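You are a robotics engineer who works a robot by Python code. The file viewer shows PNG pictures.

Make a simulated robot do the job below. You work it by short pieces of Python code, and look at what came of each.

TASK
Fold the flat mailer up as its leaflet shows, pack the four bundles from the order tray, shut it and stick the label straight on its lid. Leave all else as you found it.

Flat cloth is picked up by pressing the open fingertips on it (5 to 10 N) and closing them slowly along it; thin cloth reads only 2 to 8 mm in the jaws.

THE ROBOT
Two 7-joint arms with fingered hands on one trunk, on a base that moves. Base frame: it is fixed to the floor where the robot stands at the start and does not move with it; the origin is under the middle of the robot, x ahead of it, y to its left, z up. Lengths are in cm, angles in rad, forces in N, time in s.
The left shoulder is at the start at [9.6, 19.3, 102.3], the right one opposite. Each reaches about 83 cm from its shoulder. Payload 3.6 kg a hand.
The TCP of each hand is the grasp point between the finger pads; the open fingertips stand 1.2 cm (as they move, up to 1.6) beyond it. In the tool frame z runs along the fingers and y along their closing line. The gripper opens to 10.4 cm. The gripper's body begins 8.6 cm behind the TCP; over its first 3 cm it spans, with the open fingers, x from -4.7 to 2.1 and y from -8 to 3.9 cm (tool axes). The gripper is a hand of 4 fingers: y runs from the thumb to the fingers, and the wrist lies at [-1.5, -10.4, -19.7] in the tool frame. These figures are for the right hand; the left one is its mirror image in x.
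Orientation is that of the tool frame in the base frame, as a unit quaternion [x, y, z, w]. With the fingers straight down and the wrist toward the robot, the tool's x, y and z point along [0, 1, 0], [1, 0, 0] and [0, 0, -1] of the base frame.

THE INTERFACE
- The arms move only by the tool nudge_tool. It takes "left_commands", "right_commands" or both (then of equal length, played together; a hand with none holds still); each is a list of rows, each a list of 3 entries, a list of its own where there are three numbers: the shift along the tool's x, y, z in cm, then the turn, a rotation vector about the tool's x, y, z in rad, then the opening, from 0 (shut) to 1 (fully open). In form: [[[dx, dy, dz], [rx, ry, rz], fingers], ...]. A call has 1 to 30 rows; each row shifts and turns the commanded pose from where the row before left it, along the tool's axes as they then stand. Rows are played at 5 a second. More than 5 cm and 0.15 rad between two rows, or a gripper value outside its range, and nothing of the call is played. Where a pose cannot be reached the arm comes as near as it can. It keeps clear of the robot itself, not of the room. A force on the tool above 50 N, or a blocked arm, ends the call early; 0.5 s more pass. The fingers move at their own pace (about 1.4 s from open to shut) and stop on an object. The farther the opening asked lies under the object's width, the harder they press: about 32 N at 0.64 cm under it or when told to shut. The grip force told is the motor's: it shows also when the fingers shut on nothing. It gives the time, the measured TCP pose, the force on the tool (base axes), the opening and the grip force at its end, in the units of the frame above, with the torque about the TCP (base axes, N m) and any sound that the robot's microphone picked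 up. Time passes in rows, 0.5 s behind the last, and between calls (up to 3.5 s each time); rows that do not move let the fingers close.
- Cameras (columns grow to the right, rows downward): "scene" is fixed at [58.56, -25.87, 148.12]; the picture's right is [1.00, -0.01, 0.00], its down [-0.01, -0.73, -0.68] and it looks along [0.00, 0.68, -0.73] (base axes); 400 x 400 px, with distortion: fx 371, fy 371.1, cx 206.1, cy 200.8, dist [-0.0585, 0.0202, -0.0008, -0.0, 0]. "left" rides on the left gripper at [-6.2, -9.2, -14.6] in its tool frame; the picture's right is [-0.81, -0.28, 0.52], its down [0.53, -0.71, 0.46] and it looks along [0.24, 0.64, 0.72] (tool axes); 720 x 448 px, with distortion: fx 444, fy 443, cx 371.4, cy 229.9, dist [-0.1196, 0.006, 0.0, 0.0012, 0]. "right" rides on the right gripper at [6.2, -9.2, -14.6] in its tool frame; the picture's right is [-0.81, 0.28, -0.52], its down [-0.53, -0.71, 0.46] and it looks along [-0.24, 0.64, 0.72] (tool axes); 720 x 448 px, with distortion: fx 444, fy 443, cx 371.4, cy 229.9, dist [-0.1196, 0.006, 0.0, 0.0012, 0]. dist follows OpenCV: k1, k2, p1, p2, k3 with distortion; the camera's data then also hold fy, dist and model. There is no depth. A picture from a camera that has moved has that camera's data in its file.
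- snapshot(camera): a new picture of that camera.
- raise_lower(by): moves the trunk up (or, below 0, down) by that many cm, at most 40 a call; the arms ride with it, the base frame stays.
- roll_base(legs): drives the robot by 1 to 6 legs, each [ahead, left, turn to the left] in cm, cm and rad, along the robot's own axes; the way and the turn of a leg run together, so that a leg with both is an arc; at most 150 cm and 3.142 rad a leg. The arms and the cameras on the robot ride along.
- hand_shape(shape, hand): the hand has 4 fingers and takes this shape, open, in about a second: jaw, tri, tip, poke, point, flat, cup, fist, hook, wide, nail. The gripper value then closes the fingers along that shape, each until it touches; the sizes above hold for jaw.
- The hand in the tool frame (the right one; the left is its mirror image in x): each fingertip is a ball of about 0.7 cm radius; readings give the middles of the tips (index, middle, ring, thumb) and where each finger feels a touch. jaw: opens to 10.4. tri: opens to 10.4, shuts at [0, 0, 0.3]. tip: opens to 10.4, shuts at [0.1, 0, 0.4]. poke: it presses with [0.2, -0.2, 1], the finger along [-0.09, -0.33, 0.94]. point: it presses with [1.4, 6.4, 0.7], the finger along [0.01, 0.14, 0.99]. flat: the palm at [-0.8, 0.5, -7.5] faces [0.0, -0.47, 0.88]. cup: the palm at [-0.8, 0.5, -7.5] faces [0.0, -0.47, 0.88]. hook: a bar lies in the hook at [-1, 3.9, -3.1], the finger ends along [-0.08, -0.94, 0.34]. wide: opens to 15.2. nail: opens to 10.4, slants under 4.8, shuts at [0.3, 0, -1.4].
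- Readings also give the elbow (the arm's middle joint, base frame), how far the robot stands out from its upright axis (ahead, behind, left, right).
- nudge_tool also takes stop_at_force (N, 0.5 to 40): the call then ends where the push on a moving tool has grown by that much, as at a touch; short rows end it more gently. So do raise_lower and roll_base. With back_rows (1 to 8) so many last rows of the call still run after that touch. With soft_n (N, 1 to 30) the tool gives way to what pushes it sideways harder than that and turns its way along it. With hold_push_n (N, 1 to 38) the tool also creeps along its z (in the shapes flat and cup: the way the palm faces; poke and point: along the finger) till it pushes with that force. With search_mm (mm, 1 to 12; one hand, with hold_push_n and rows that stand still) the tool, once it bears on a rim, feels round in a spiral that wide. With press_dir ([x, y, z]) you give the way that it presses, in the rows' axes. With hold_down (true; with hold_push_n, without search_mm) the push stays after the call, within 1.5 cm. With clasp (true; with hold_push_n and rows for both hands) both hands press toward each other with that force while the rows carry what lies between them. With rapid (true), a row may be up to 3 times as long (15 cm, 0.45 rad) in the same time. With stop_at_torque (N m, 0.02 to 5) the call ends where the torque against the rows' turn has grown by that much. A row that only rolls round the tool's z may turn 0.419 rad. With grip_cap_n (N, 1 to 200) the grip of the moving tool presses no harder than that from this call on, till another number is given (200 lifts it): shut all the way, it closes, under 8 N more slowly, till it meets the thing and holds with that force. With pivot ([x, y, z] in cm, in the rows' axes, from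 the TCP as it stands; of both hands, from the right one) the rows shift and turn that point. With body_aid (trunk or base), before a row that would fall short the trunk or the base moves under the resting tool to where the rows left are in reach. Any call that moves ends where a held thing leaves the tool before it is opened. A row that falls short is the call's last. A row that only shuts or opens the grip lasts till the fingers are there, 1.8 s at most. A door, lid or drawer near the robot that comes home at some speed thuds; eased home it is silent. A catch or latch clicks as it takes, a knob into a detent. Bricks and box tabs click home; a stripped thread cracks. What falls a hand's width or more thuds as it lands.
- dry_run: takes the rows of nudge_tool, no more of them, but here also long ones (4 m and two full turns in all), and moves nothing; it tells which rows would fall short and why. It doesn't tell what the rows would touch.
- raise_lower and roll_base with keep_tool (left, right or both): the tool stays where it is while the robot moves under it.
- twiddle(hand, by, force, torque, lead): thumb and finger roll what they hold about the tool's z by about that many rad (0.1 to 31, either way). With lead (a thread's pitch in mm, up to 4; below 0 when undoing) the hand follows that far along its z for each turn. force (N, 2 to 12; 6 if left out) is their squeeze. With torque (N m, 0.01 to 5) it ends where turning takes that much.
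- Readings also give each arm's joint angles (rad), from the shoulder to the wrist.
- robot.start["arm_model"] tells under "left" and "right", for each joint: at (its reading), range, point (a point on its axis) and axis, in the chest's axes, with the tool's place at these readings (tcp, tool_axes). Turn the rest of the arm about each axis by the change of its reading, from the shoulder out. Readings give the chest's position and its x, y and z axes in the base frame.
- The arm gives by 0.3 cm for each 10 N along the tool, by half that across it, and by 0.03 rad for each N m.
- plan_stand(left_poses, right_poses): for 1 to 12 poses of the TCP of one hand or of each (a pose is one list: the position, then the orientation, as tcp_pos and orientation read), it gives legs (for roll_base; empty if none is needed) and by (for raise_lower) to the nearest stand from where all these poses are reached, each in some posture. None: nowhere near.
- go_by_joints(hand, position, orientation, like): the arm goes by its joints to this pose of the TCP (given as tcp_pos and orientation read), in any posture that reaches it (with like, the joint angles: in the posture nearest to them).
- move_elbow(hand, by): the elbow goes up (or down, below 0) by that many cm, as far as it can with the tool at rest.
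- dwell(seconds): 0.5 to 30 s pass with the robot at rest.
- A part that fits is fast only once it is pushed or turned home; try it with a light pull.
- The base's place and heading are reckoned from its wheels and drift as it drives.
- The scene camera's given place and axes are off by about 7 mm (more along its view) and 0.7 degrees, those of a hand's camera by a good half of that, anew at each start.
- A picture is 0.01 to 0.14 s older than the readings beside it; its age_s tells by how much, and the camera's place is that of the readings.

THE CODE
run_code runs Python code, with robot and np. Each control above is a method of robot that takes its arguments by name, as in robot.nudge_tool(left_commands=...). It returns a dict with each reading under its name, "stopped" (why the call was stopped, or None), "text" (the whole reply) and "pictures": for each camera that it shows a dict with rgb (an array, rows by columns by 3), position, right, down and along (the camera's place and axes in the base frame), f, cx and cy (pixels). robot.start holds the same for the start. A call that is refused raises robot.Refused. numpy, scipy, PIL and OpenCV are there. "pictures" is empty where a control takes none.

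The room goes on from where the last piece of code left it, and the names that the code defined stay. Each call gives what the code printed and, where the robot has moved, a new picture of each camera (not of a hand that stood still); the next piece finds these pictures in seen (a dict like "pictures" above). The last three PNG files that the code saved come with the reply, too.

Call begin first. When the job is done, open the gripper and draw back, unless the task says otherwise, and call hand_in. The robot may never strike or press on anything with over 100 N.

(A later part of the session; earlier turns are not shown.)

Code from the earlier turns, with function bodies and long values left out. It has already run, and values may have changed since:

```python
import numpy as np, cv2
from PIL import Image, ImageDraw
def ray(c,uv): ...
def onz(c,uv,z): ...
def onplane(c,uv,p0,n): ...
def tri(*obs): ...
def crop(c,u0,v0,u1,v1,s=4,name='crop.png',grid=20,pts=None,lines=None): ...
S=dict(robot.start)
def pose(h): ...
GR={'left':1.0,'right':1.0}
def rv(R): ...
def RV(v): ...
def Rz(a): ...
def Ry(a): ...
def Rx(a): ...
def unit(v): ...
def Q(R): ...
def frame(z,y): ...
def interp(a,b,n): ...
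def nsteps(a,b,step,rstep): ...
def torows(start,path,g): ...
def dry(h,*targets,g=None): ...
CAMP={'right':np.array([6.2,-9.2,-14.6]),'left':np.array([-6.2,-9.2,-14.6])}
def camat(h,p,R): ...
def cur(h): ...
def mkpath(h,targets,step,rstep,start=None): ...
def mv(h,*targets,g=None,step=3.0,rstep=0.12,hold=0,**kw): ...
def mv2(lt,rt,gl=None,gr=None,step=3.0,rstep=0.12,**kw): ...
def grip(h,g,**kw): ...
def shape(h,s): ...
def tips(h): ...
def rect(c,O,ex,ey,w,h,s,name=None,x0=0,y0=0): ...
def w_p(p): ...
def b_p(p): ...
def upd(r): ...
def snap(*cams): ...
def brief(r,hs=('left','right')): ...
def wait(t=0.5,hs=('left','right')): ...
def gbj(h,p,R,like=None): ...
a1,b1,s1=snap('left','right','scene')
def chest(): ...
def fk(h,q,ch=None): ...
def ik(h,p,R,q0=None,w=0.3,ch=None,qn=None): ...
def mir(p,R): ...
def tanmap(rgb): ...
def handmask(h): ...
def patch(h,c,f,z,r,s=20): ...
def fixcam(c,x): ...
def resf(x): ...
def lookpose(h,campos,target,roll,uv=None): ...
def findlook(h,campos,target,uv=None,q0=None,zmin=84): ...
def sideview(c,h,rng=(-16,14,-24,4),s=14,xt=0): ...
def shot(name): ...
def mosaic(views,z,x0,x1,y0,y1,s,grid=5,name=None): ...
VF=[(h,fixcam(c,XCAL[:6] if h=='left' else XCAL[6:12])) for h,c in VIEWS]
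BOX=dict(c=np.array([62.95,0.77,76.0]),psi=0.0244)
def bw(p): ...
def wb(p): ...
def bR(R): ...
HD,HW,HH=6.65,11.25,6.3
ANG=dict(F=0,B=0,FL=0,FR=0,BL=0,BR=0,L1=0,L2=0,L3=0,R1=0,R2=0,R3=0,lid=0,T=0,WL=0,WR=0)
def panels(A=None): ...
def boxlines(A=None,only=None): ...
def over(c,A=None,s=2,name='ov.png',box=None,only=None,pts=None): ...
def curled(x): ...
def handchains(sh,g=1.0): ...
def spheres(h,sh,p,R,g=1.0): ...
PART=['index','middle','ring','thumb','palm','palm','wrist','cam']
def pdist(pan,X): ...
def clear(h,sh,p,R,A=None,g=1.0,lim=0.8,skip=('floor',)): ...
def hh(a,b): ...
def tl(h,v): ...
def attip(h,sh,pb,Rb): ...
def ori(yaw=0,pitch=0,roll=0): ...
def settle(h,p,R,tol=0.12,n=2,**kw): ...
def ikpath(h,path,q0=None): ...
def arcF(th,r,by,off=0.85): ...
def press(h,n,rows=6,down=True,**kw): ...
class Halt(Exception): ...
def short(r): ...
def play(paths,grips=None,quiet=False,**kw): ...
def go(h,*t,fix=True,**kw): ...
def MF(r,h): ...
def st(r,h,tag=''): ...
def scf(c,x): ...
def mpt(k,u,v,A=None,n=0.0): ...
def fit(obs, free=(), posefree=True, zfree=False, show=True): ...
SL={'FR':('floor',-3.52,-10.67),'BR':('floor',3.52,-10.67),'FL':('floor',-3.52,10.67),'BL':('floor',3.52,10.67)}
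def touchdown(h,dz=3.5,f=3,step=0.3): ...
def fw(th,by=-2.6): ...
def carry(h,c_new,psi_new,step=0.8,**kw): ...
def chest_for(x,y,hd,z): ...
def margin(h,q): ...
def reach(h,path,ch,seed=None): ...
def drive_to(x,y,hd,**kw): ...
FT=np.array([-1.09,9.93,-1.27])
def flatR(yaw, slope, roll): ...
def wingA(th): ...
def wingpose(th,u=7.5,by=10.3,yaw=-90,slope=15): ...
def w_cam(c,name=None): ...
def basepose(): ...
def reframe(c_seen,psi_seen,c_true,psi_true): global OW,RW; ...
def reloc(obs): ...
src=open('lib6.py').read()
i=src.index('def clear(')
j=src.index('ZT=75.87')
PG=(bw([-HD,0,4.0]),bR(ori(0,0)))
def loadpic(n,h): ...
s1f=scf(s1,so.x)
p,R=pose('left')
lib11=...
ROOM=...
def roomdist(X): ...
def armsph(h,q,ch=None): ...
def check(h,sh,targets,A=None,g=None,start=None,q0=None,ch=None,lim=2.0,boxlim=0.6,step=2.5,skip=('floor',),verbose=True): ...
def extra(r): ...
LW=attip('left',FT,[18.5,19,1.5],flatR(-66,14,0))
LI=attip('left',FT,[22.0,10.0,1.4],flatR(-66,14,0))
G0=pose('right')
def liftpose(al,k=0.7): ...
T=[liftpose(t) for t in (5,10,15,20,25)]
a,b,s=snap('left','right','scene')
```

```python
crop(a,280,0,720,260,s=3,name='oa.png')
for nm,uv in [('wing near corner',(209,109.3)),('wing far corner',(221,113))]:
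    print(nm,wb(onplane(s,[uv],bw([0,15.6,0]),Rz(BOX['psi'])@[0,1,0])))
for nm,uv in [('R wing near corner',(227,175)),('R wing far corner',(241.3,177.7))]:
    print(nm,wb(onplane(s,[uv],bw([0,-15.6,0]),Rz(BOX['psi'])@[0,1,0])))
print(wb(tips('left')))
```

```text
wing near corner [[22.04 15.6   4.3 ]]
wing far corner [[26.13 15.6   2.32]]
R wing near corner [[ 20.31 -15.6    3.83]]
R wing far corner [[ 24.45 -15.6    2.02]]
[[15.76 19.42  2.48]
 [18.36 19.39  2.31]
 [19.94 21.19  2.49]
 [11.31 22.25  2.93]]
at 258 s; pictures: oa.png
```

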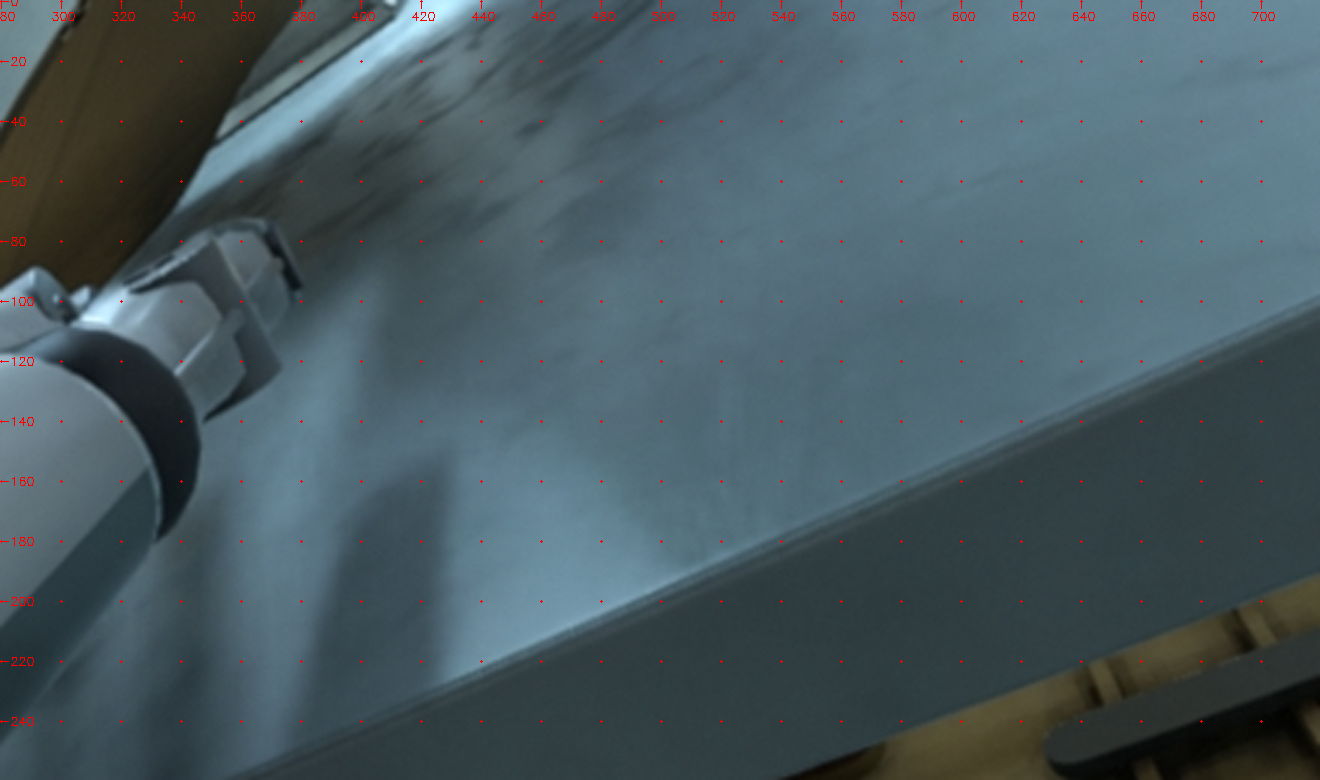

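```python
print(S['left_fingertips'])
FT=tl('left',S['left_fingertips'][1])
L1_=attip('left',FT,[18.0,18.5,1.3],flatR(-66,16,0)); LI=attip('left',FT,[21.3,9.3,1.3],flatR(-66,16,0))
check('left','flat',[L1_,LI],skip=tuple(panels()),lim=4,boxlim=1.5)
go('left',L1_,step=0.5,stop_at_force=4); print(wb(tips('left')))
r=mv('left',LI,step=0.6,stop_at_force=3); print(wb(tips('left')))
a,b,s=snap('left','right','scene'); crop(s,90,60,290,240,s=6,name='os.png');
```

```text
[[-1.23, 9.63, -2.48], [1.1, 10.62, -1.87], [3.3, 9.81, -2.41], [-4.04, 5.71, -4.65]]
check left n=5 reach err 0.00 margin 0.90 qend [ 0.85  0.58 -0.33  1.43  1.25 -0.71 -0.74] {'table:index': (0.6, 0), 'table:middle': (-0.2, 0), 'table:ring': (-0.5, 0), 'table:thumb': (1.1, 0), 'ARM/door': (4.9, 4)}
  left at [75.76 24.98 71.8 ] err [0.07 0.   0.  ] F=[-0.04 -0.41  0.4 ] q=[ 0.56  0.77 -0.17  1.61  1.46 -0.68 -0.86]
[[15.47 18.61  1.51]
 [18.07 18.51  1.3 ]
 [19.69 20.28  1.52]
 [11.1  21.51  2.13]]
t=263.6 stop=None
  left p=[77.64 15.37 71.67] F=[0.79 0.14 0.  ] T=[-0.01  0.01 -0.03] w=0.00 gf=0.1
  ! right_touch: [[0.67, 0.1, 0.33], [-0.9, 0.04, 0.29], [-2.72, -0.15, 0.04], [-0.02, -0.23, 0.3]]
  ! stops so far: 1
  left err p=[-0.13 -0.05 -0.13] r=[ 0. -0. -0.] q=[ 0.85  0.58 -0.34  1.43  1.24 -0.7  -0.74]
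[[18.56  9.31  1.37]
 [21.15  9.21  1.16]
 [22.77 10.97  1.39]
 [14.19 12.22  1.99]]
at 264 s; pictures: scene, left, os.png
```

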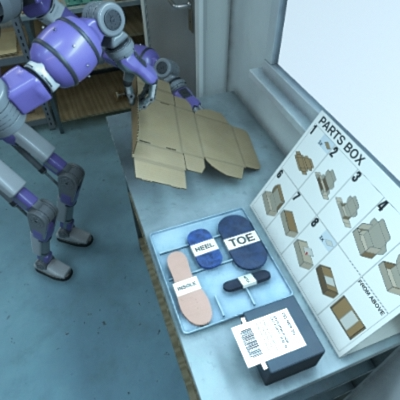

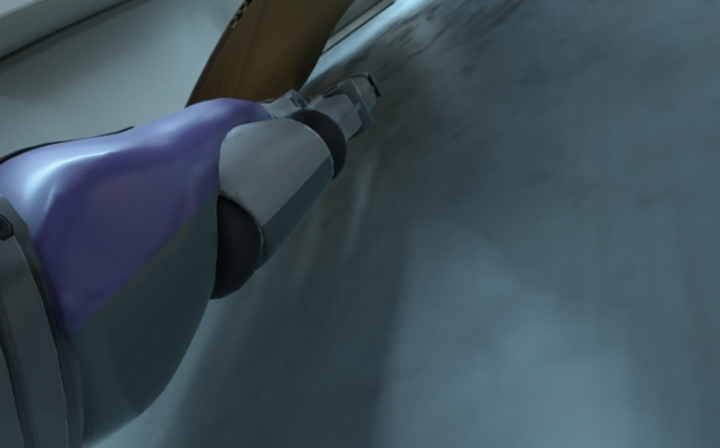

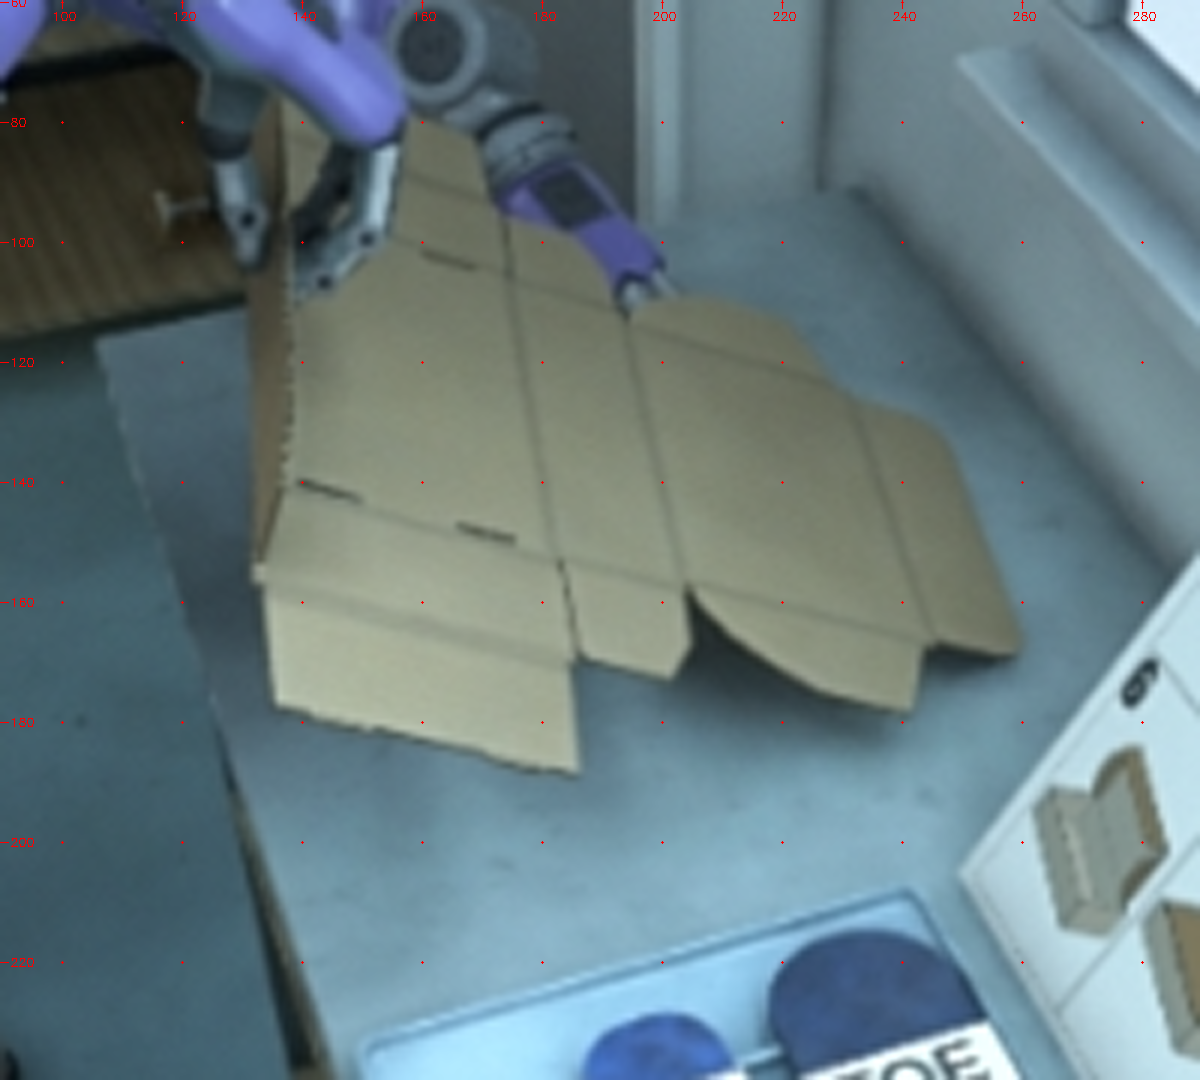

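```python
src6=open('lib6.py').read()
_hc=handchains
def handchains(sh,g=1.0):
    if sh=='flat': return [[(1,3.3,-7.5,1),(1.2,9.6,-2.45,.7)],[(-1.1,3.6,-7.3,1),(-1.1,10.6,-1.87,.7)],[(-3.1,3.2,-7.6,1),(-3.3,9.8,-2.4,.7)],[(1,-2.5,-9,1.5),(2.8,1.3,-6.5,1.2),(4.1,5.7,-4.65,.7)]]
    return _hc(sh,g)
p,R=pose('left'); print('cam',wb(p+R@CAMP['left']),'wrist',wb(p+R@[1.5,-10.4,-19.7]))
print(clear('left','flat',p,R,{'B':8,'lid':4,'WL':15},lim=2))
T=[liftpose(t) for t in (20,15,10,5,1.0)]
r=mv('right',*T,step=1.0,hold=2,stop_at_force=6)
a,b,s=snap('left','right','scene'); over(s,{'B':8,'lid':4,'WL':15},s=6,box=(90,80,290,240),name='os.png');
```

```text
cam [ 5.1  27.31  5.94] wrist [10.92 33.12 10.31]
{'B:thumb': 1.2, 'BL:thumb': 0.6, 'lid:index': -0.5, 'lid:middle': 0.1, 'lid:ring': 0.9, 'lid:thumb': 1.4, 'WL:index': -0.9, 'WL:middle': -0.8, 'WL:ring': -0.1, 'WL:thumb': -0.5, 'table:index': 0.7, 'table:middle': 0.5, 'table:ring': 0.7, 'table:thumb': 1.0}
t=271.0 stop=None
  right p=[52.66  1.14 80.78] F=[ 0.56 -0.52  0.8 ] T=[-0.03 -0.04 -0.04] w=0.00 gf=12.1
  ! left_mean force: [0.05, -0.09, -0.24]
  ! right_mean force: [0.34, -0.05, 0.05]
  ! right_touch: [[0.8, 0.1, 0.38], [-0.97, -0.12, 0.28], [-2.56, -0.25, 0.01], [0.06, -0.35, 0.33]]
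  ! stops so far: 1
  right err p=[-0.01 -0.02  0.  ] r=[ 0.  0. -0.] q=[ 1.48  0.77 -1.28  2.1   0.67 -1.18  0.8 ]
at 271 s; pictures: scene, right, os.png
```

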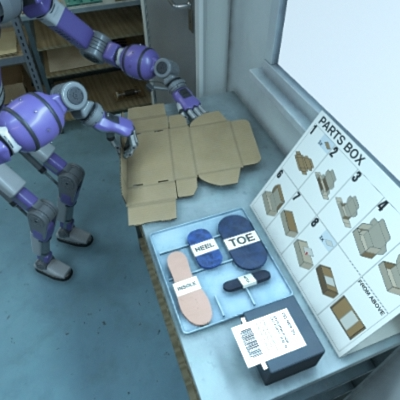

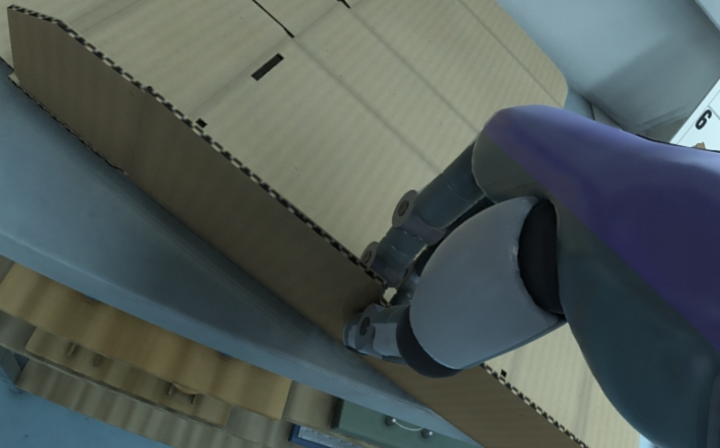

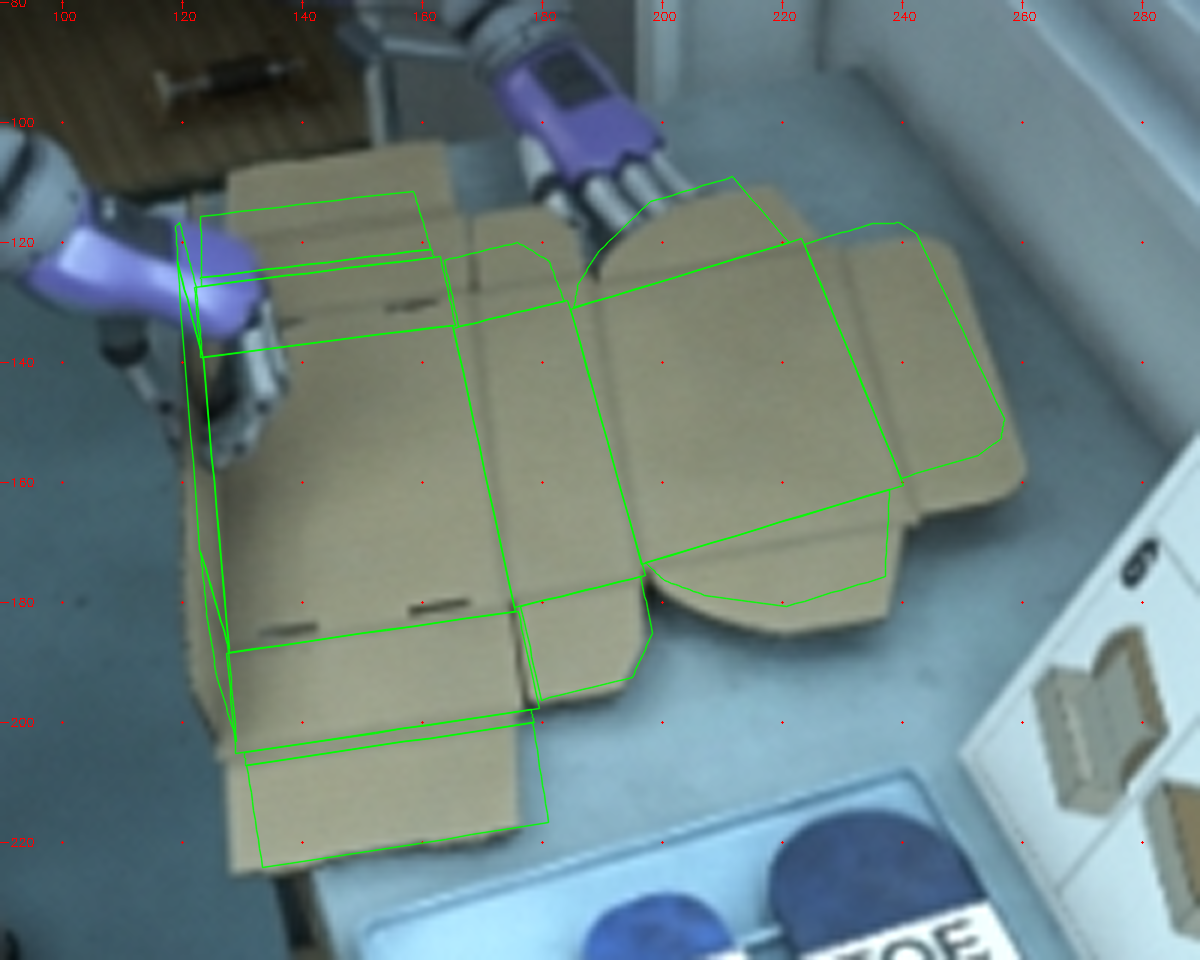

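```python
p,R=pose('right'); mv('right',(p-[0,0,0.6],R),quiet=True)
grip('right',1.0,grip_cap_n=200)
BOX['psi']=np.radians(-10.5); BOX['c'][:2]=[59.1,0.1]
HR=(bw([-4.7,4.0,4.2]),bR(ori(0,0))); HR2=(bw([-4.7,4.0,1.2]),HR[1])
check('right','jaw',[HR,HR2],g=1.0,boxlim=1.2)
go('right',HR,step=1)
r=mv('right',HR2,step=0.4,stop_at_force=6)
press('right',15,rows=8)
print(wb(tips('right')))
a,b,s=snap('left','right','scene'); over(s,{'B':10,'lid':4,'WL':10},s=6,box=(90,80,290,240),name='os.png'); over(b,{'B':10,'lid':4,'WL':10},name='ob.png');
```

```text
t=274.4 stop=None
  right p=[52.59  1.14 80.12] F=[ 0.34 -0.54  0.6 ] T=[0.04 0.02 0.01] w=10.39 gf=0.0
  ! left_mean force: [0.13, 0.02, -0.49]
  ! left_touch: [[-1.22, 7.57, -5.87], -, -, -]
  ! right_mean force: [-0.04, 0.03, 0.3]
  ! stops so far: 1
check right n=4 reach err 0.00 margin 0.43 qend [ 1.42  0.61 -1.33  2.01  0.49 -1.24  0.94] {'F:thumb': (0.3, 3), 'table:index': (0.3, 3), 'table:middle': (0.3, 3), 'table:ring': (0.3, 3)}
  right at [55.28  5.1  80.17] err [ 0.07  0.21 -0.08] F=[-0.14 -0.69 -0.1 ] q=[ 1.48  0.61 -1.31  2.06  0.56 -1.3   0.94]
t=279.4 stop=None
  right p=[55.22  4.9  77.51] F=[0.35 0.09 4.6 ] T=[-0.09 -0.32  0.04] w=10.42 gf=0.1
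  ! left_touch: [[-1.27, 7.68, -5.11], -, -, [-4.52, 5.84, -5.21]]
  ! right_touch: [-, [-0.88, 6.45, 1.11], -, -]
  ! stops so far: 1
  right err p=[0.01 0.01 0.26] r=[-0.   -0.02  0.01] q=[ 1.42  0.62 -1.33  2.04  0.48 -1.23  0.94]
t=281.6 stop=None
  right p=[55.43  4.76 77.18] F=[-1.41 -1.3  15.5 ] T=[-0.33 -0.9  -0.04] w=10.35 gf=0.1
  ! left_mean force: [0.32, 0.8, -3.29]
  ! left_touch: [[-1.32, 7.78, -5.31], -, -, [-4.6, 5.86, -5.2]]
  ! right_mean force: [-0.3, 0.07, 11.82]
  ! right_touch: [-, [-0.9, 6.17, 1.17], -, -]
  ! stops so far: 1
[[  1.42   4.58   1.05]
 [  1.36   2.85   1.08]
 [  1.58   1.25   1.4 ]
 [-10.34   3.88   0.72]]
at 282 s; pictures: scene, right, left, os.png, ob.png
```

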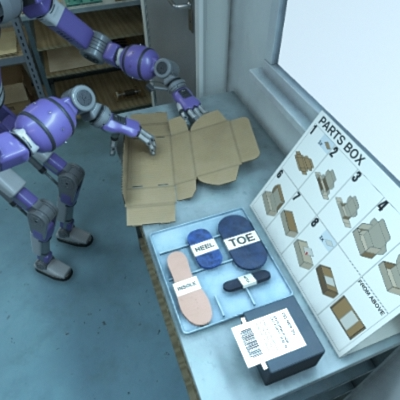

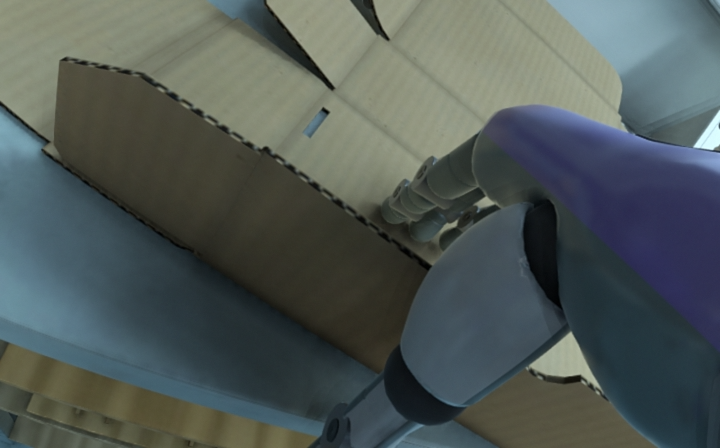

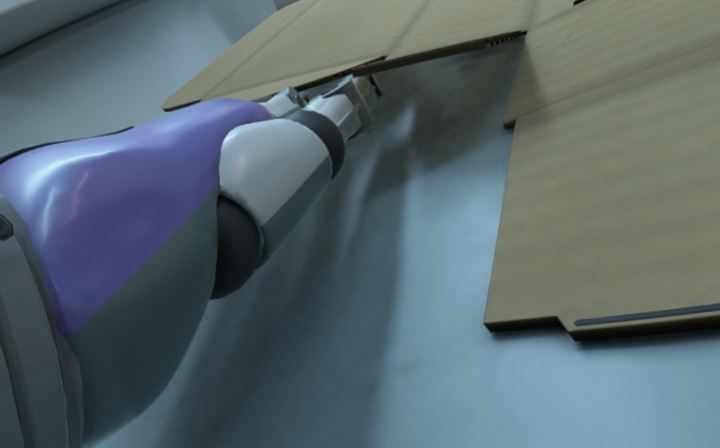

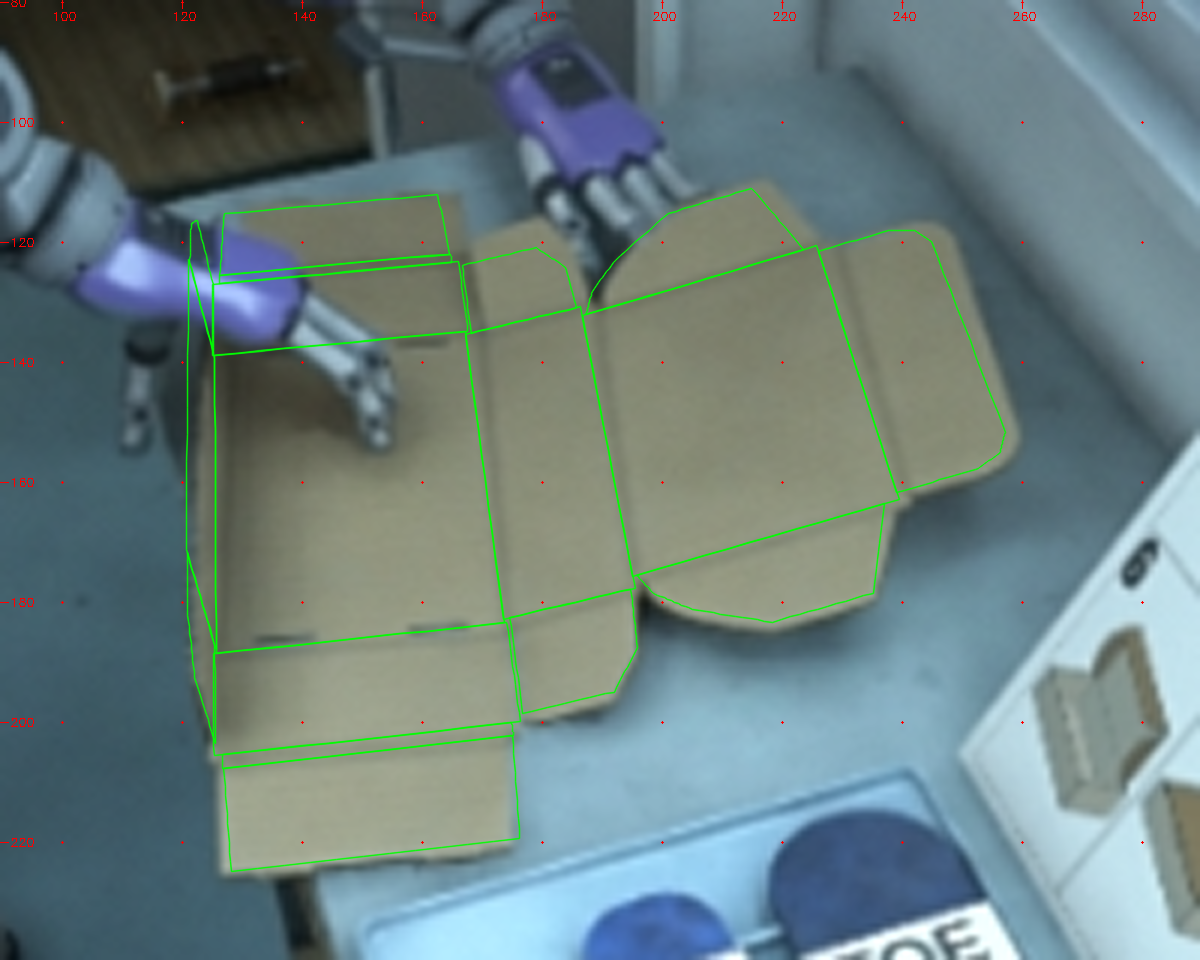

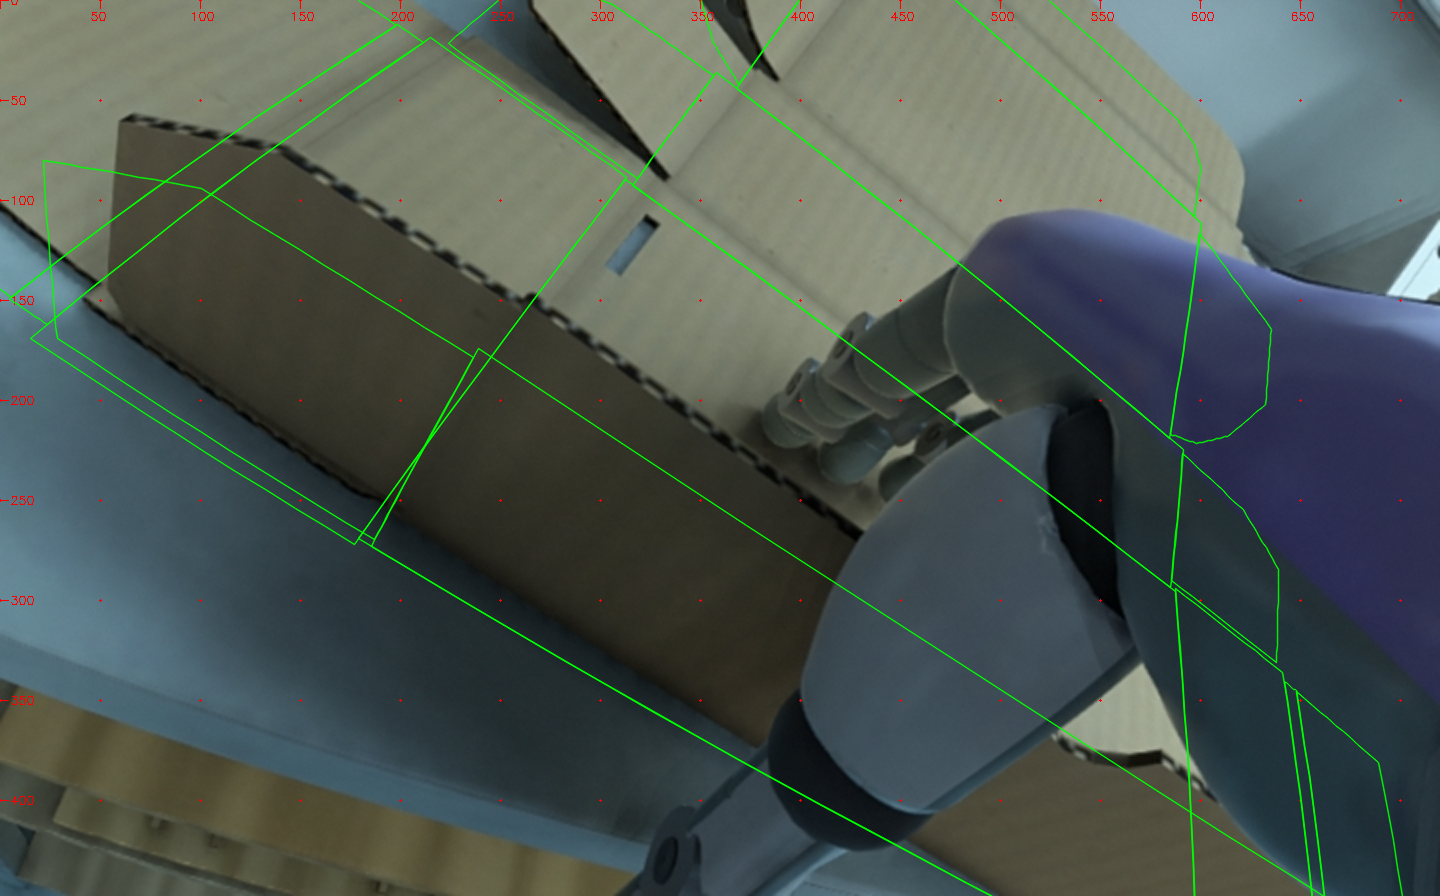

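```python
ANG.update(B=12,lid=3,WL=10,F=90)
fit([(b,SL['BL']+(.15,),(316,122.5)),(b,('floor',HD,11.0,.15),(334,89)),(b,('floor',-HD,11.0),(193,250)),(s,SL['FR'],(137,186)),(s,SL['BR'],(163,184.3)),(s,('R3',5.95,-6.1),(126.3,225.7)),(s,('R3',5.95,6.1),(175.3,221.3)),
     (b,('F',6.3,11),(266,148)),(b,('F',6.3,-10),('F',6.3,10),(420,262)),(s,('WR',5.4,10.5),(236,179.5)),(s,('WR',5.4,5.8),(219.5,184.6)),(b,('B',6.3,10.2,.15),(389,40))],free=['F','B','lid'])
print(wb(tips('left')))
def wingA(th):
    k=min(1,th/32); return {'B':th,'lid':14*k,'WL':10*k}
def wingpose(th):
    A=wingA(th); ph=th+A['lid']; yaw=np.interp(th,[12,30,60,90],[-63,-68,-85,-92]); roll=np.interp(ph,[15,45,110],[0,25,50]); Rb=flatR(yaw,np.interp(th,[12,40],[16,12]),roll)
    o,U,V,N,_=panels(A)['lid']; tip=o+np.interp(th,[12,60],[8.3,7.5])*U+9.6*V
    d=max((Rb@tl('left',np.array(t)-FT))@N for t in ([1.2,9.6,-2.45],FT,[-3.3,9.8,-2.4]))
    return attip('left',FT,tip-N*(1.0+d),Rb)
ths=(16,22,30,40,50,60,70,80,90,100); LP=[wingpose(t) for t in ths]
for t,l in zip(ths,LP): print(t,l[0],clear('left','flat',*l,wingA(t)),clear('right','jaw',*pose('right'),wingA(t),skip=('floor','F'),lim=2))
check('left','flat',LP,skip=tuple(panels()),lim=4,boxlim=1.5); print(pose('left')[0])
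```

```text
fit c [59.58 -0.39 76.05] psi -12.98 deg {'F': np.float64(88.6), 'B': np.float64(15.2), 'lid': np.float64(-0.1)} res [ 1.2 -3.5 -0.6  0.1  9.7  2.9  0.3  0.3 -0.3  0.  -0.2 -0.4 -0.9  0.  -1.9 -0.1 -0.9 -0.9  0.5 -1.5 -0.  -0.4 -0.2]
[[17.   11.77  1.25]
 [19.5  11.94  0.68]
 [21.08 13.79  1.25]
 [12.39 14.16  1.92]]
16 [79.77 12.8  73.08] {'BL:thumb': 0.8, 'lid:index': -0.2, 'lid:middle': 0.6, 'WL:index': -0.9, 'WL:middle': -1.0, 'WL:ring': -0.4, 'WL:thumb': -0.1} {'table:index': 0.4, 'table:middle': 0.5, 'table:ring': 0.5, 'table:thumb': 1.1}
22 [80.27 12.75 74.29] {'lid:index': -0.1, 'lid:middle': 0.7, 'WL:index': -0.9, 'WL:middle': -1.0, 'WL:ring': -0.0, 'WL:thumb': -0.2} {'table:index': 0.4, 'table:middle': 0.5, 'table:ring': 0.5, 'table:thumb': 1.1}
30 [80.71 12.72 76.01] {'lid:index': -0.0, 'lid:middle': 0.8, 'WL:index': -1.0, 'WL:middle': -0.5, 'WL:ring': 0.4, 'WL:thumb': -0.3} {'table:index': 0.4, 'table:middle': 0.5, 'table:ring': 0.5, 'table:thumb': 1.1}
40 [80.8  12.96 78.03] {'lid:index': 0.1, 'WL:index': -0.8, 'WL:middle': 0.0, 'WL:thumb': -0.2} {'table:index': 0.4, 'table:middle': 0.5, 'table:ring': 0.5, 'table:thumb': 1.1}
50 [80.41 13.37 80.05] {'lid:index': 0.2, 'WL:index': -0.6, 'WL:middle': 0.5, 'WL:thumb': -0.0} {'table:index': 0.4, 'table:middle': 0.5, 'table:ring': 0.5, 'table:thumb': 1.1}
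60 [79.73 13.76 81.92] {'lid:index': 0.2, 'WL:index': -0.2, 'WL:thumb': 0.1} {'table:index': 0.4, 'table:middle': 0.5, 'table:ring': 0.5, 'table:thumb': 1.1}
70 [78.42 14.13 83.44] {'lid:index': 0.3, 'WL:index': -0.0, 'WL:thumb': 0.0} {'table:index': 0.4, 'table:middle': 0.5, 'table:ring': 0.5, 'table:thumb': 1.1}
80 [76.87 14.54 84.68] {'lid:index': 0.3, 'WL:index': 0.2, 'WL:thumb': -0.0} {'table:index': 0.4, 'table:middle': 0.5, 'table:ring': 0.5, 'table:thumb': 1.1}
90 [75.15 14.98 85.59] {'lid:index': 0.4, 'WL:index': 0.3, 'WL:thumb': -0.2} {'table:index': 0.4, 'table:middle': 0.5, 'table:ring': 0.5, 'table:thumb': 1.1}
100 [73.03 15.47 85.77] {'lid:index': 0.4, 'WL:index': 0.3, 'WL:thumb': -0.2} {'table:index': 0.4, 'table:middle': 0.5, 'table:ring': 0.5, 'table:thumb': 1.1}
check left n=12 reach err 0.00 margin 0.57 qend [ 0.69  0.77 -0.24  1.95  1.37 -0.68 -1.51] {'ARM/door': (3.3, 7), 'table:middle': (1.5, 0), 'table:thumb': (1.5, 0), 'ARM/handle': (4.1, 7)}
[77.68 15.32 71.54]
at 282 s; pictures: none, as the robot has not moved
```

```python
def wingpose(th):
    A=wingA(th); ph=th+A['lid']; yaw=np.interp(th,[12,40,65,90],[-60,-64,-78,-88]); roll=np.interp(ph,[15,45,110],[0,25,50]); Rb=flatR(yaw,np.interp(th,[12,40],[16,12]),roll)
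    o,U,V,N,_=panels(A)['lid']; tip=o+np.interp(th,[12,60],[8.0,7.5])*U+9.8*V
    d=max((Rb@tl('left',np.array(t)-FT))@N for t in ([1.2,9.6,-2.45],FT,[-3.3,9.8,-2.4]))
    return attip('left',FT,tip-N*(1.0+d),Rb)
check('left','flat',[wingpose(t) for t in ths],skip=tuple(panels()),lim=6,boxlim=1.5)
for tt in ([17,22,30],[36,43,50]):
    r=mv('left',*[wingpose(t) for t in tt],step=0.7,rstep=0.05,hold=2,quiet=True,stop_at_force=8); st(r,'left',tt[-1]); print('    right',MF(r,'right'), fk('left',S['left_joint angles'])[2][5])
    if r['stopped']: break
a,b,s=snap('left','right','scene'); over(s,wingA(50),s=6,box=(90,60,290,240),name='os.png');
```

```text
check left n=12 reach err 0.00 margin 0.55 qend [ 0.65  0.81 -0.28  1.96  1.37 -0.54 -1.48] {'ARM/table': (4.4, 4), 'ARM/door': (5.1, 0), 'table:index': (1.5, 0), 'table:middle': (1.4, 0), 'table:thumb': (1.4, 0), 'ARM/handle': (6.6, 9)}
30 tip [16.76  9.93  6.15] F [ 1.08  1.76 -3.83] touch [[-1.57, 8.87, -4.23], None, None, None] | None []
    right [ 1.01 -4.74 15.47] [72.11 31.21 85.87]
50 tip [13.92 10.09  9.61] F [ 2.14  0.22 -1.82] touch [[-1.64, 8.94, -4.2], None, None, None] | None []
    right [ 1.24 -4.14 15.6 ] [72.13 32.68 88.04]
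at 287 s; pictures: scene, left, os.png
```

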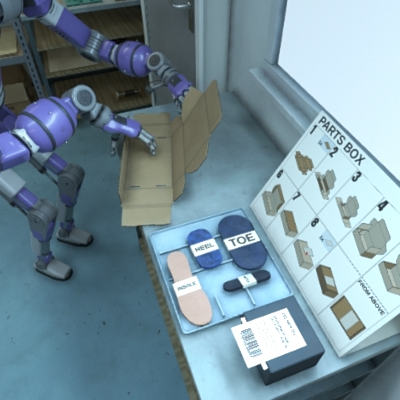

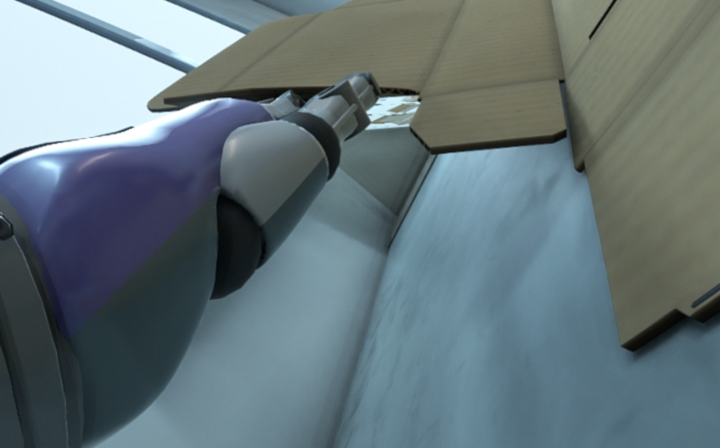

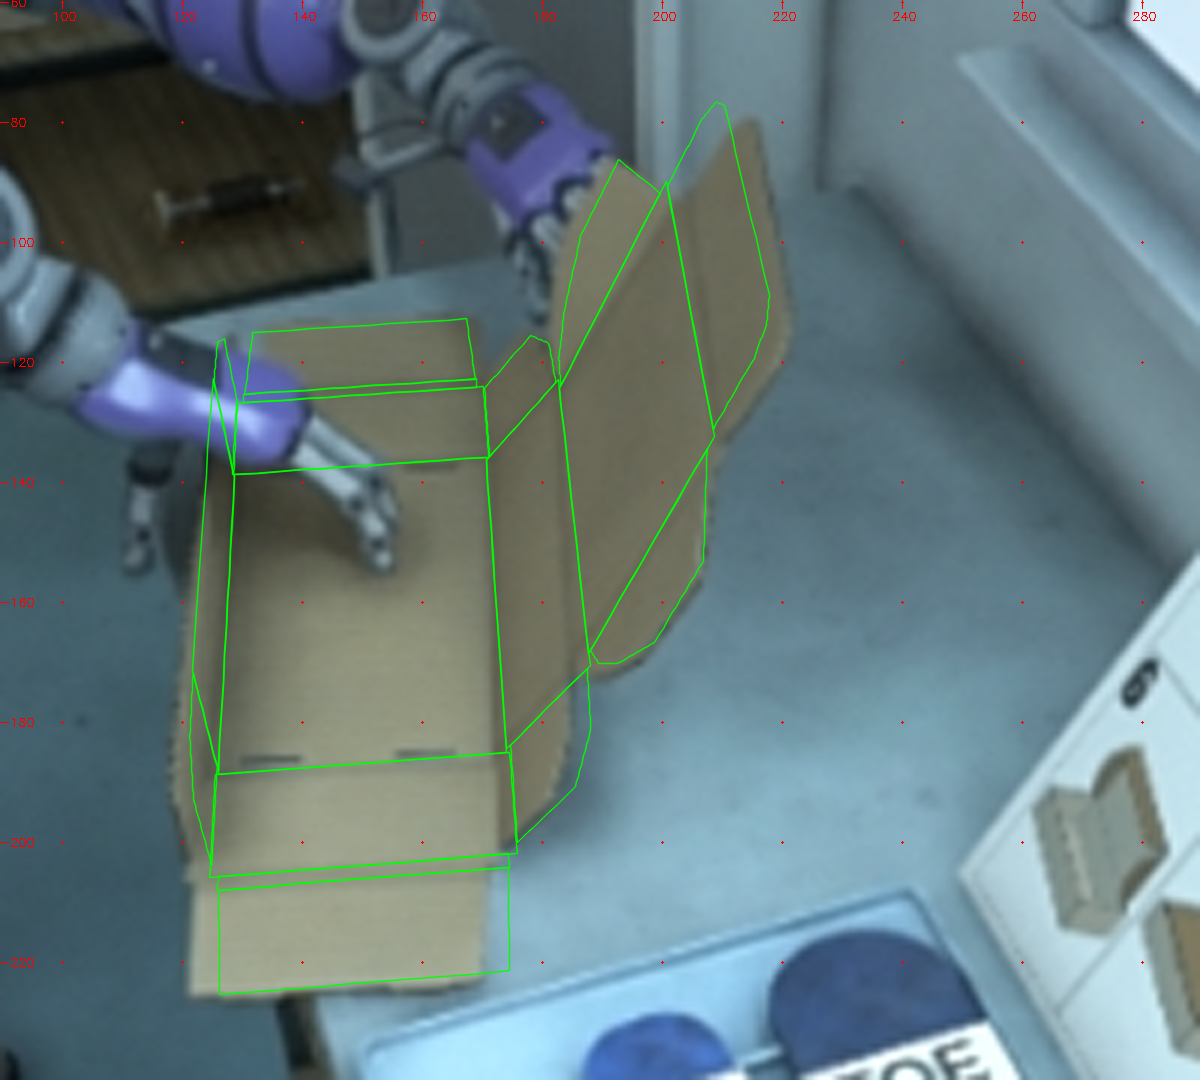

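```python
ANG.update(B=50,lid=10,WL=10)
fit([(s,SL['FR'],(134.8,186.2)),(s,SL['BR'],(160.7,185.2)),(s,('R3',5.95,-6.1),(121.3,225.5)),(s,('R3',5.95,6.1),(169.5,223.6)),(a,('L3',5.95,6.1,.15),(620,346)),(a,('floor',HD,11.0,.15),(563,81)),
     (a,('B',6.3,11,-.15),(420,97)),(s,('lid',12.9,10.2),(204,93)),(s,('T',5.7,7.8),(215.5,80))],free=['B','lid'])
for tt in ([58,66,74],[82,90],[96,102]):
    r=mv('left',*[wingpose(t) for t in tt],step=0.7,rstep=0.05,hold=2,quiet=True,stop_at_force=8); st(r,'left',tt[-1]); print('    right',MF(r,'right'), fk('left',S['left_joint angles'])[2][5])
    if r['stopped']: break
a,b,s=snap('left','right','scene'); over(s,wingA(102),s=6,box=(90,50,290,240),name='os.png');over(b,wingA(102),name='ob.png');
```

```text
fit c [59.39 -0.83 76.05] psi -15.52 deg {'B': np.float64(57.1), 'lid': np.float64(1.1)} res [ 0.4  1.  -0.   0.9  0.1  0.7  0.4  0.3 -0.2  0.2  0.7 -1.2 -1.7  0.2 -0.1 -0.7 -0.1  0.8]
74 tip [ 9.32 10.53 12.23] F [ 2.14  1.66 -2.52] touch [[-1.59, 10.22, -3.27], None, None, [-4.19, 6.22, -4.66]] | None []
    right [-0.81 -3.45 16.27] [73.09 33.04 92.52]
90 tip [ 5.87 10.95 12.9 ] F [ 2.98  2.27 -2.65] touch [[-1.62, 10.27, -3.24], None, None, [-3.87, 6.11, -4.55]] | None []
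    right [-1.09 -3.55 15.42] [71.12 33.93 95.12]
102 tip [ 3.43 11.11 12.51] F [ 4.02  3.46 -4.52] touch [[-1.53, 10.16, -2.83], None, None, [-3.78, 6.06, -4.53]] | None []
    right [-2.69 -2.84 15.48] [68.31 34.87 94.58]
at 294 s; pictures: scene, left, os.png, ob.png
```

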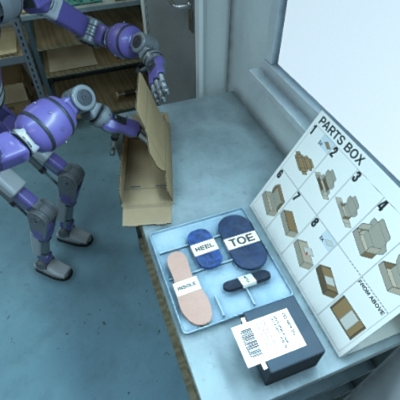

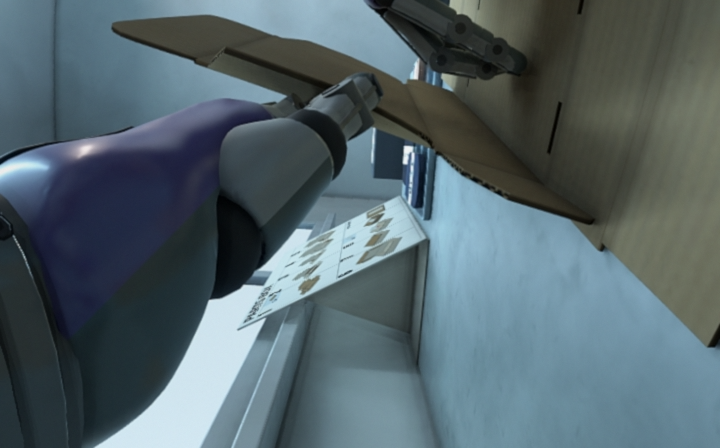

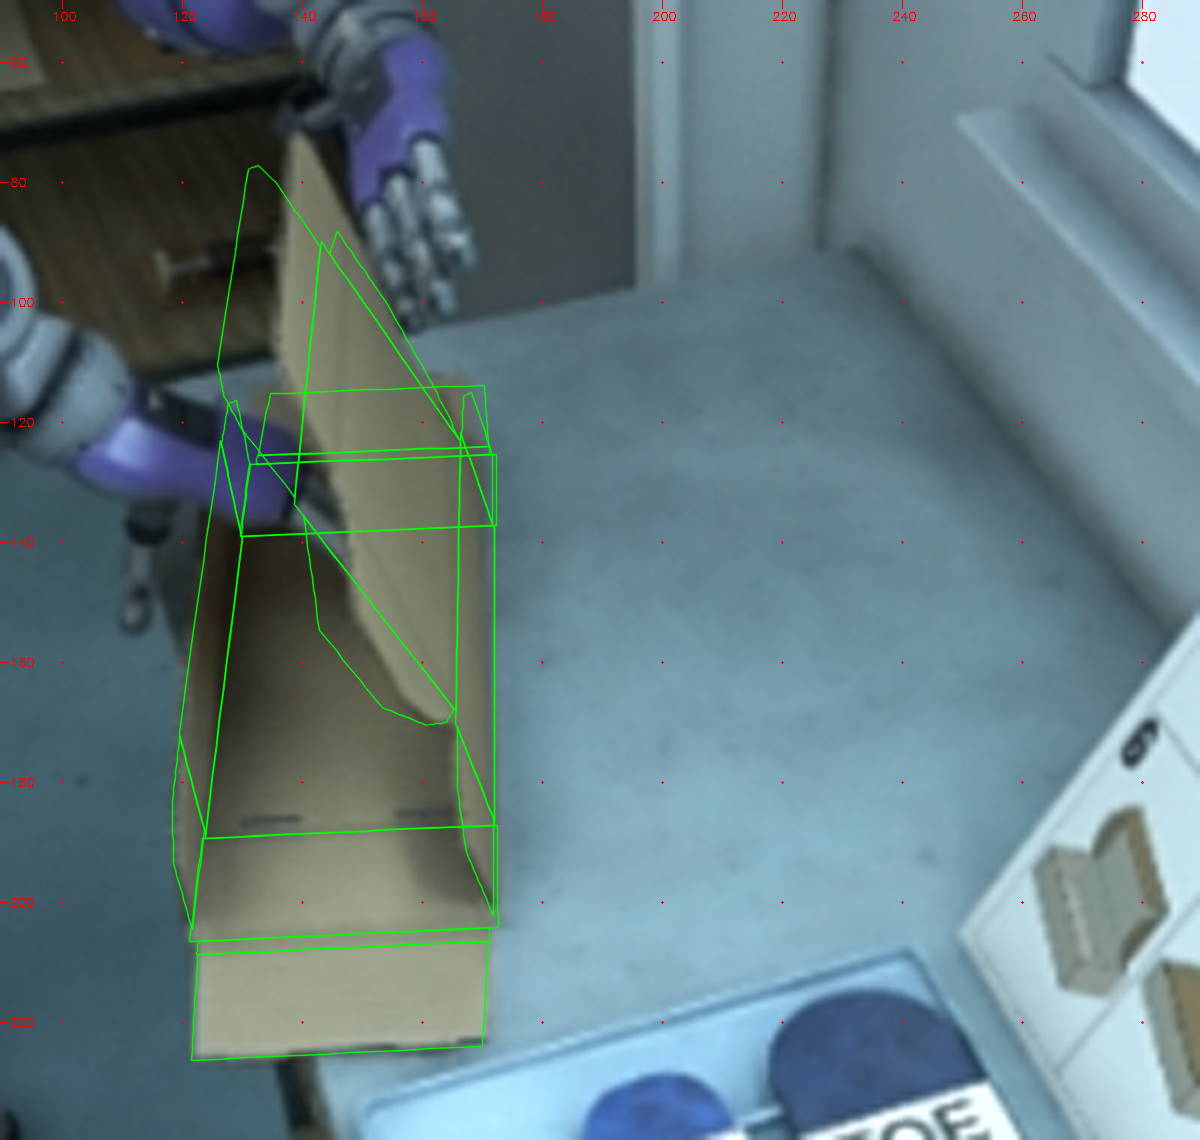

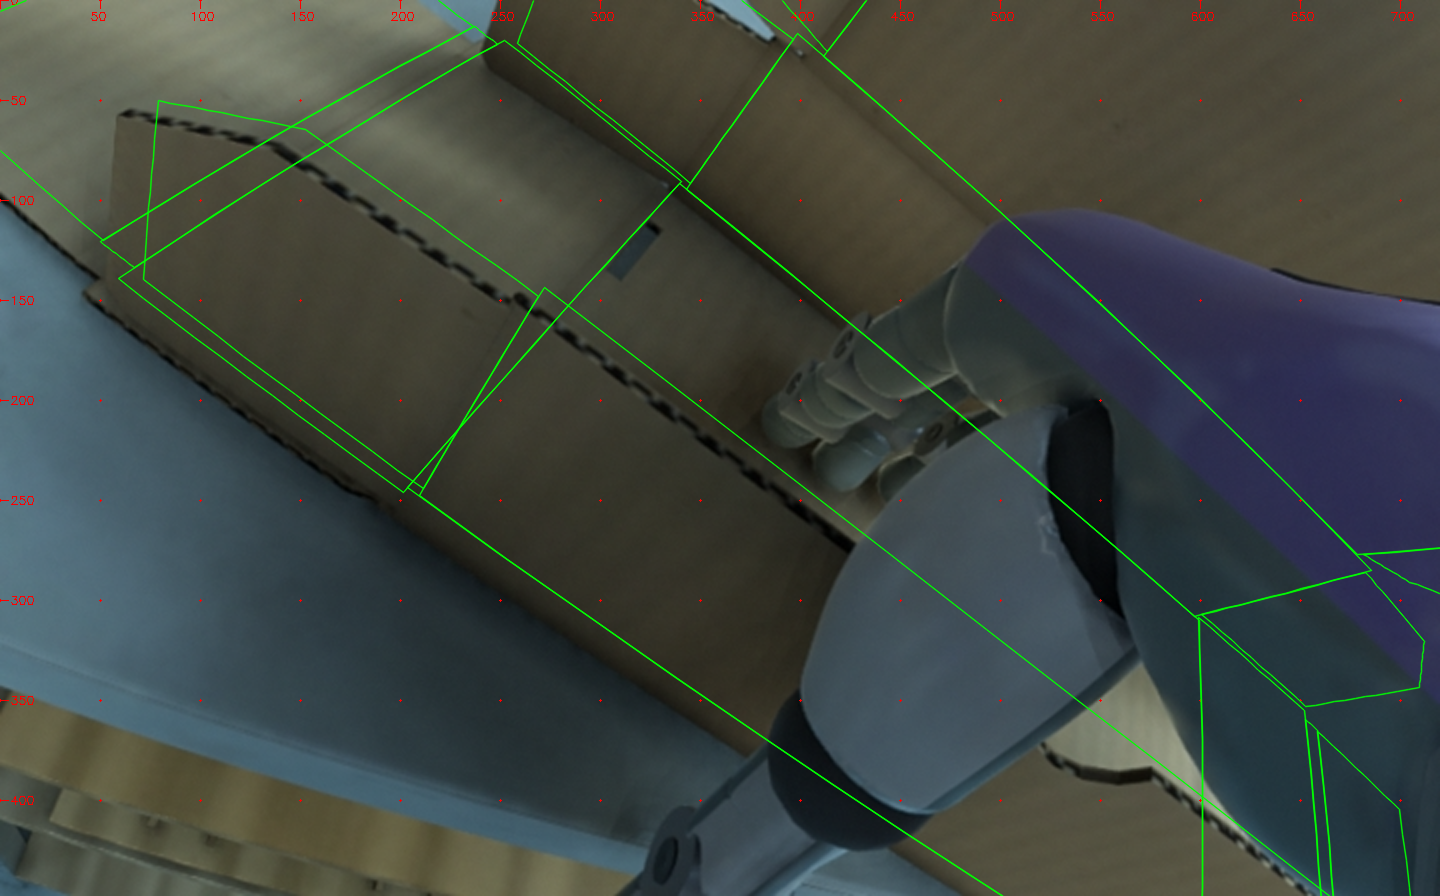

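```python
ANG.update(B=102,lid=8,WL=10,BL=5)
fit([(s,SL['FR'],(134.8,186.5)),(s,SL['BR'],(160.3,185.2)),(s,('R3',5.95,-6.1),(121.6,226)),(s,('R3',5.95,6.1),(169.6,223.8)),(b,SL['BL']+(.15,),(317,125)),(b,('floor',-HD,11.0),(188,250)),(a,('L3',5.95,6.1,.15),(710,343)),(a,('L1',6.4,6.78,.15),(599,248)),
     (b,('B',6.3,10.2,.15),(401,27)),(s,('T',5.7,7.8),(139.3,72)),(a,('T',5.7,9.0),(113,26)),(a,('BL',6.2,.3),(592,220)),(b,('F',6.3,11),(261,148)),(a,('WL',5.4,10.5),(210,65))],free=['B','lid','BL','F','WL'])
print(wb(tips('left')),wb(tips('right')))
for th in (110,116,122): print(th,clear('right','jaw',*pose('right'),{'B':th},skip=('floor','F'),lim=2))
```

```text
fit c [58.93 -0.52 76.05] psi -15.06 deg {'B': np.float64(101.4), 'lid': np.float64(5.7), 'BL': np.float64(7.1), 'F': np.float64(90.5), 'WL': np.float64(14.6)} res [ -1.1   0.4  -1.2   0.4  -1.4  -0.1  -1.   -0.5   2.2  -1.2   8.8   6.7   2.5   2.8   2.2  -1.2   2.7   2.2  -0.7   1.3 -11.3   0.   10.6   0.7  -0.4  -0.4
   5.4   0.5]
[[ 4.04 10.91 12.51]
 [ 5.59 10.02 13.91]
 [ 6.74 10.83 15.95]
 [ 1.78 15.49 10.39]] [[  1.08   5.21   1.11]
 [  1.1    3.39   0.98]
 [  1.48   1.89   1.45]
 [-10.6    3.67   0.81]]
110 {'table:index': 0.5, 'table:middle': 0.5, 'table:ring': 0.5, 'table:thumb': 1.1}
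116 {'lid:middle': 1.9, 'lid:ring': 1.8, 'lid:palm': 1.9, 'table:index': 0.5, 'table:middle': 0.5, 'table:ring': 0.5, 'table:thumb': 1.1}
122 {'B:middle': 1.6, 'B:ring': 1.5, 'lid:index': 0.8, 'lid:middle': 0.7, 'lid:ring': 0.6, 'lid:palm': 0.5, 'table:index': 0.5, 'table:middle': 0.5, 'table:ring': 0.5, 'table:thumb': 1.1}
at 294 s; pictures: none, as the robot has not moved
```

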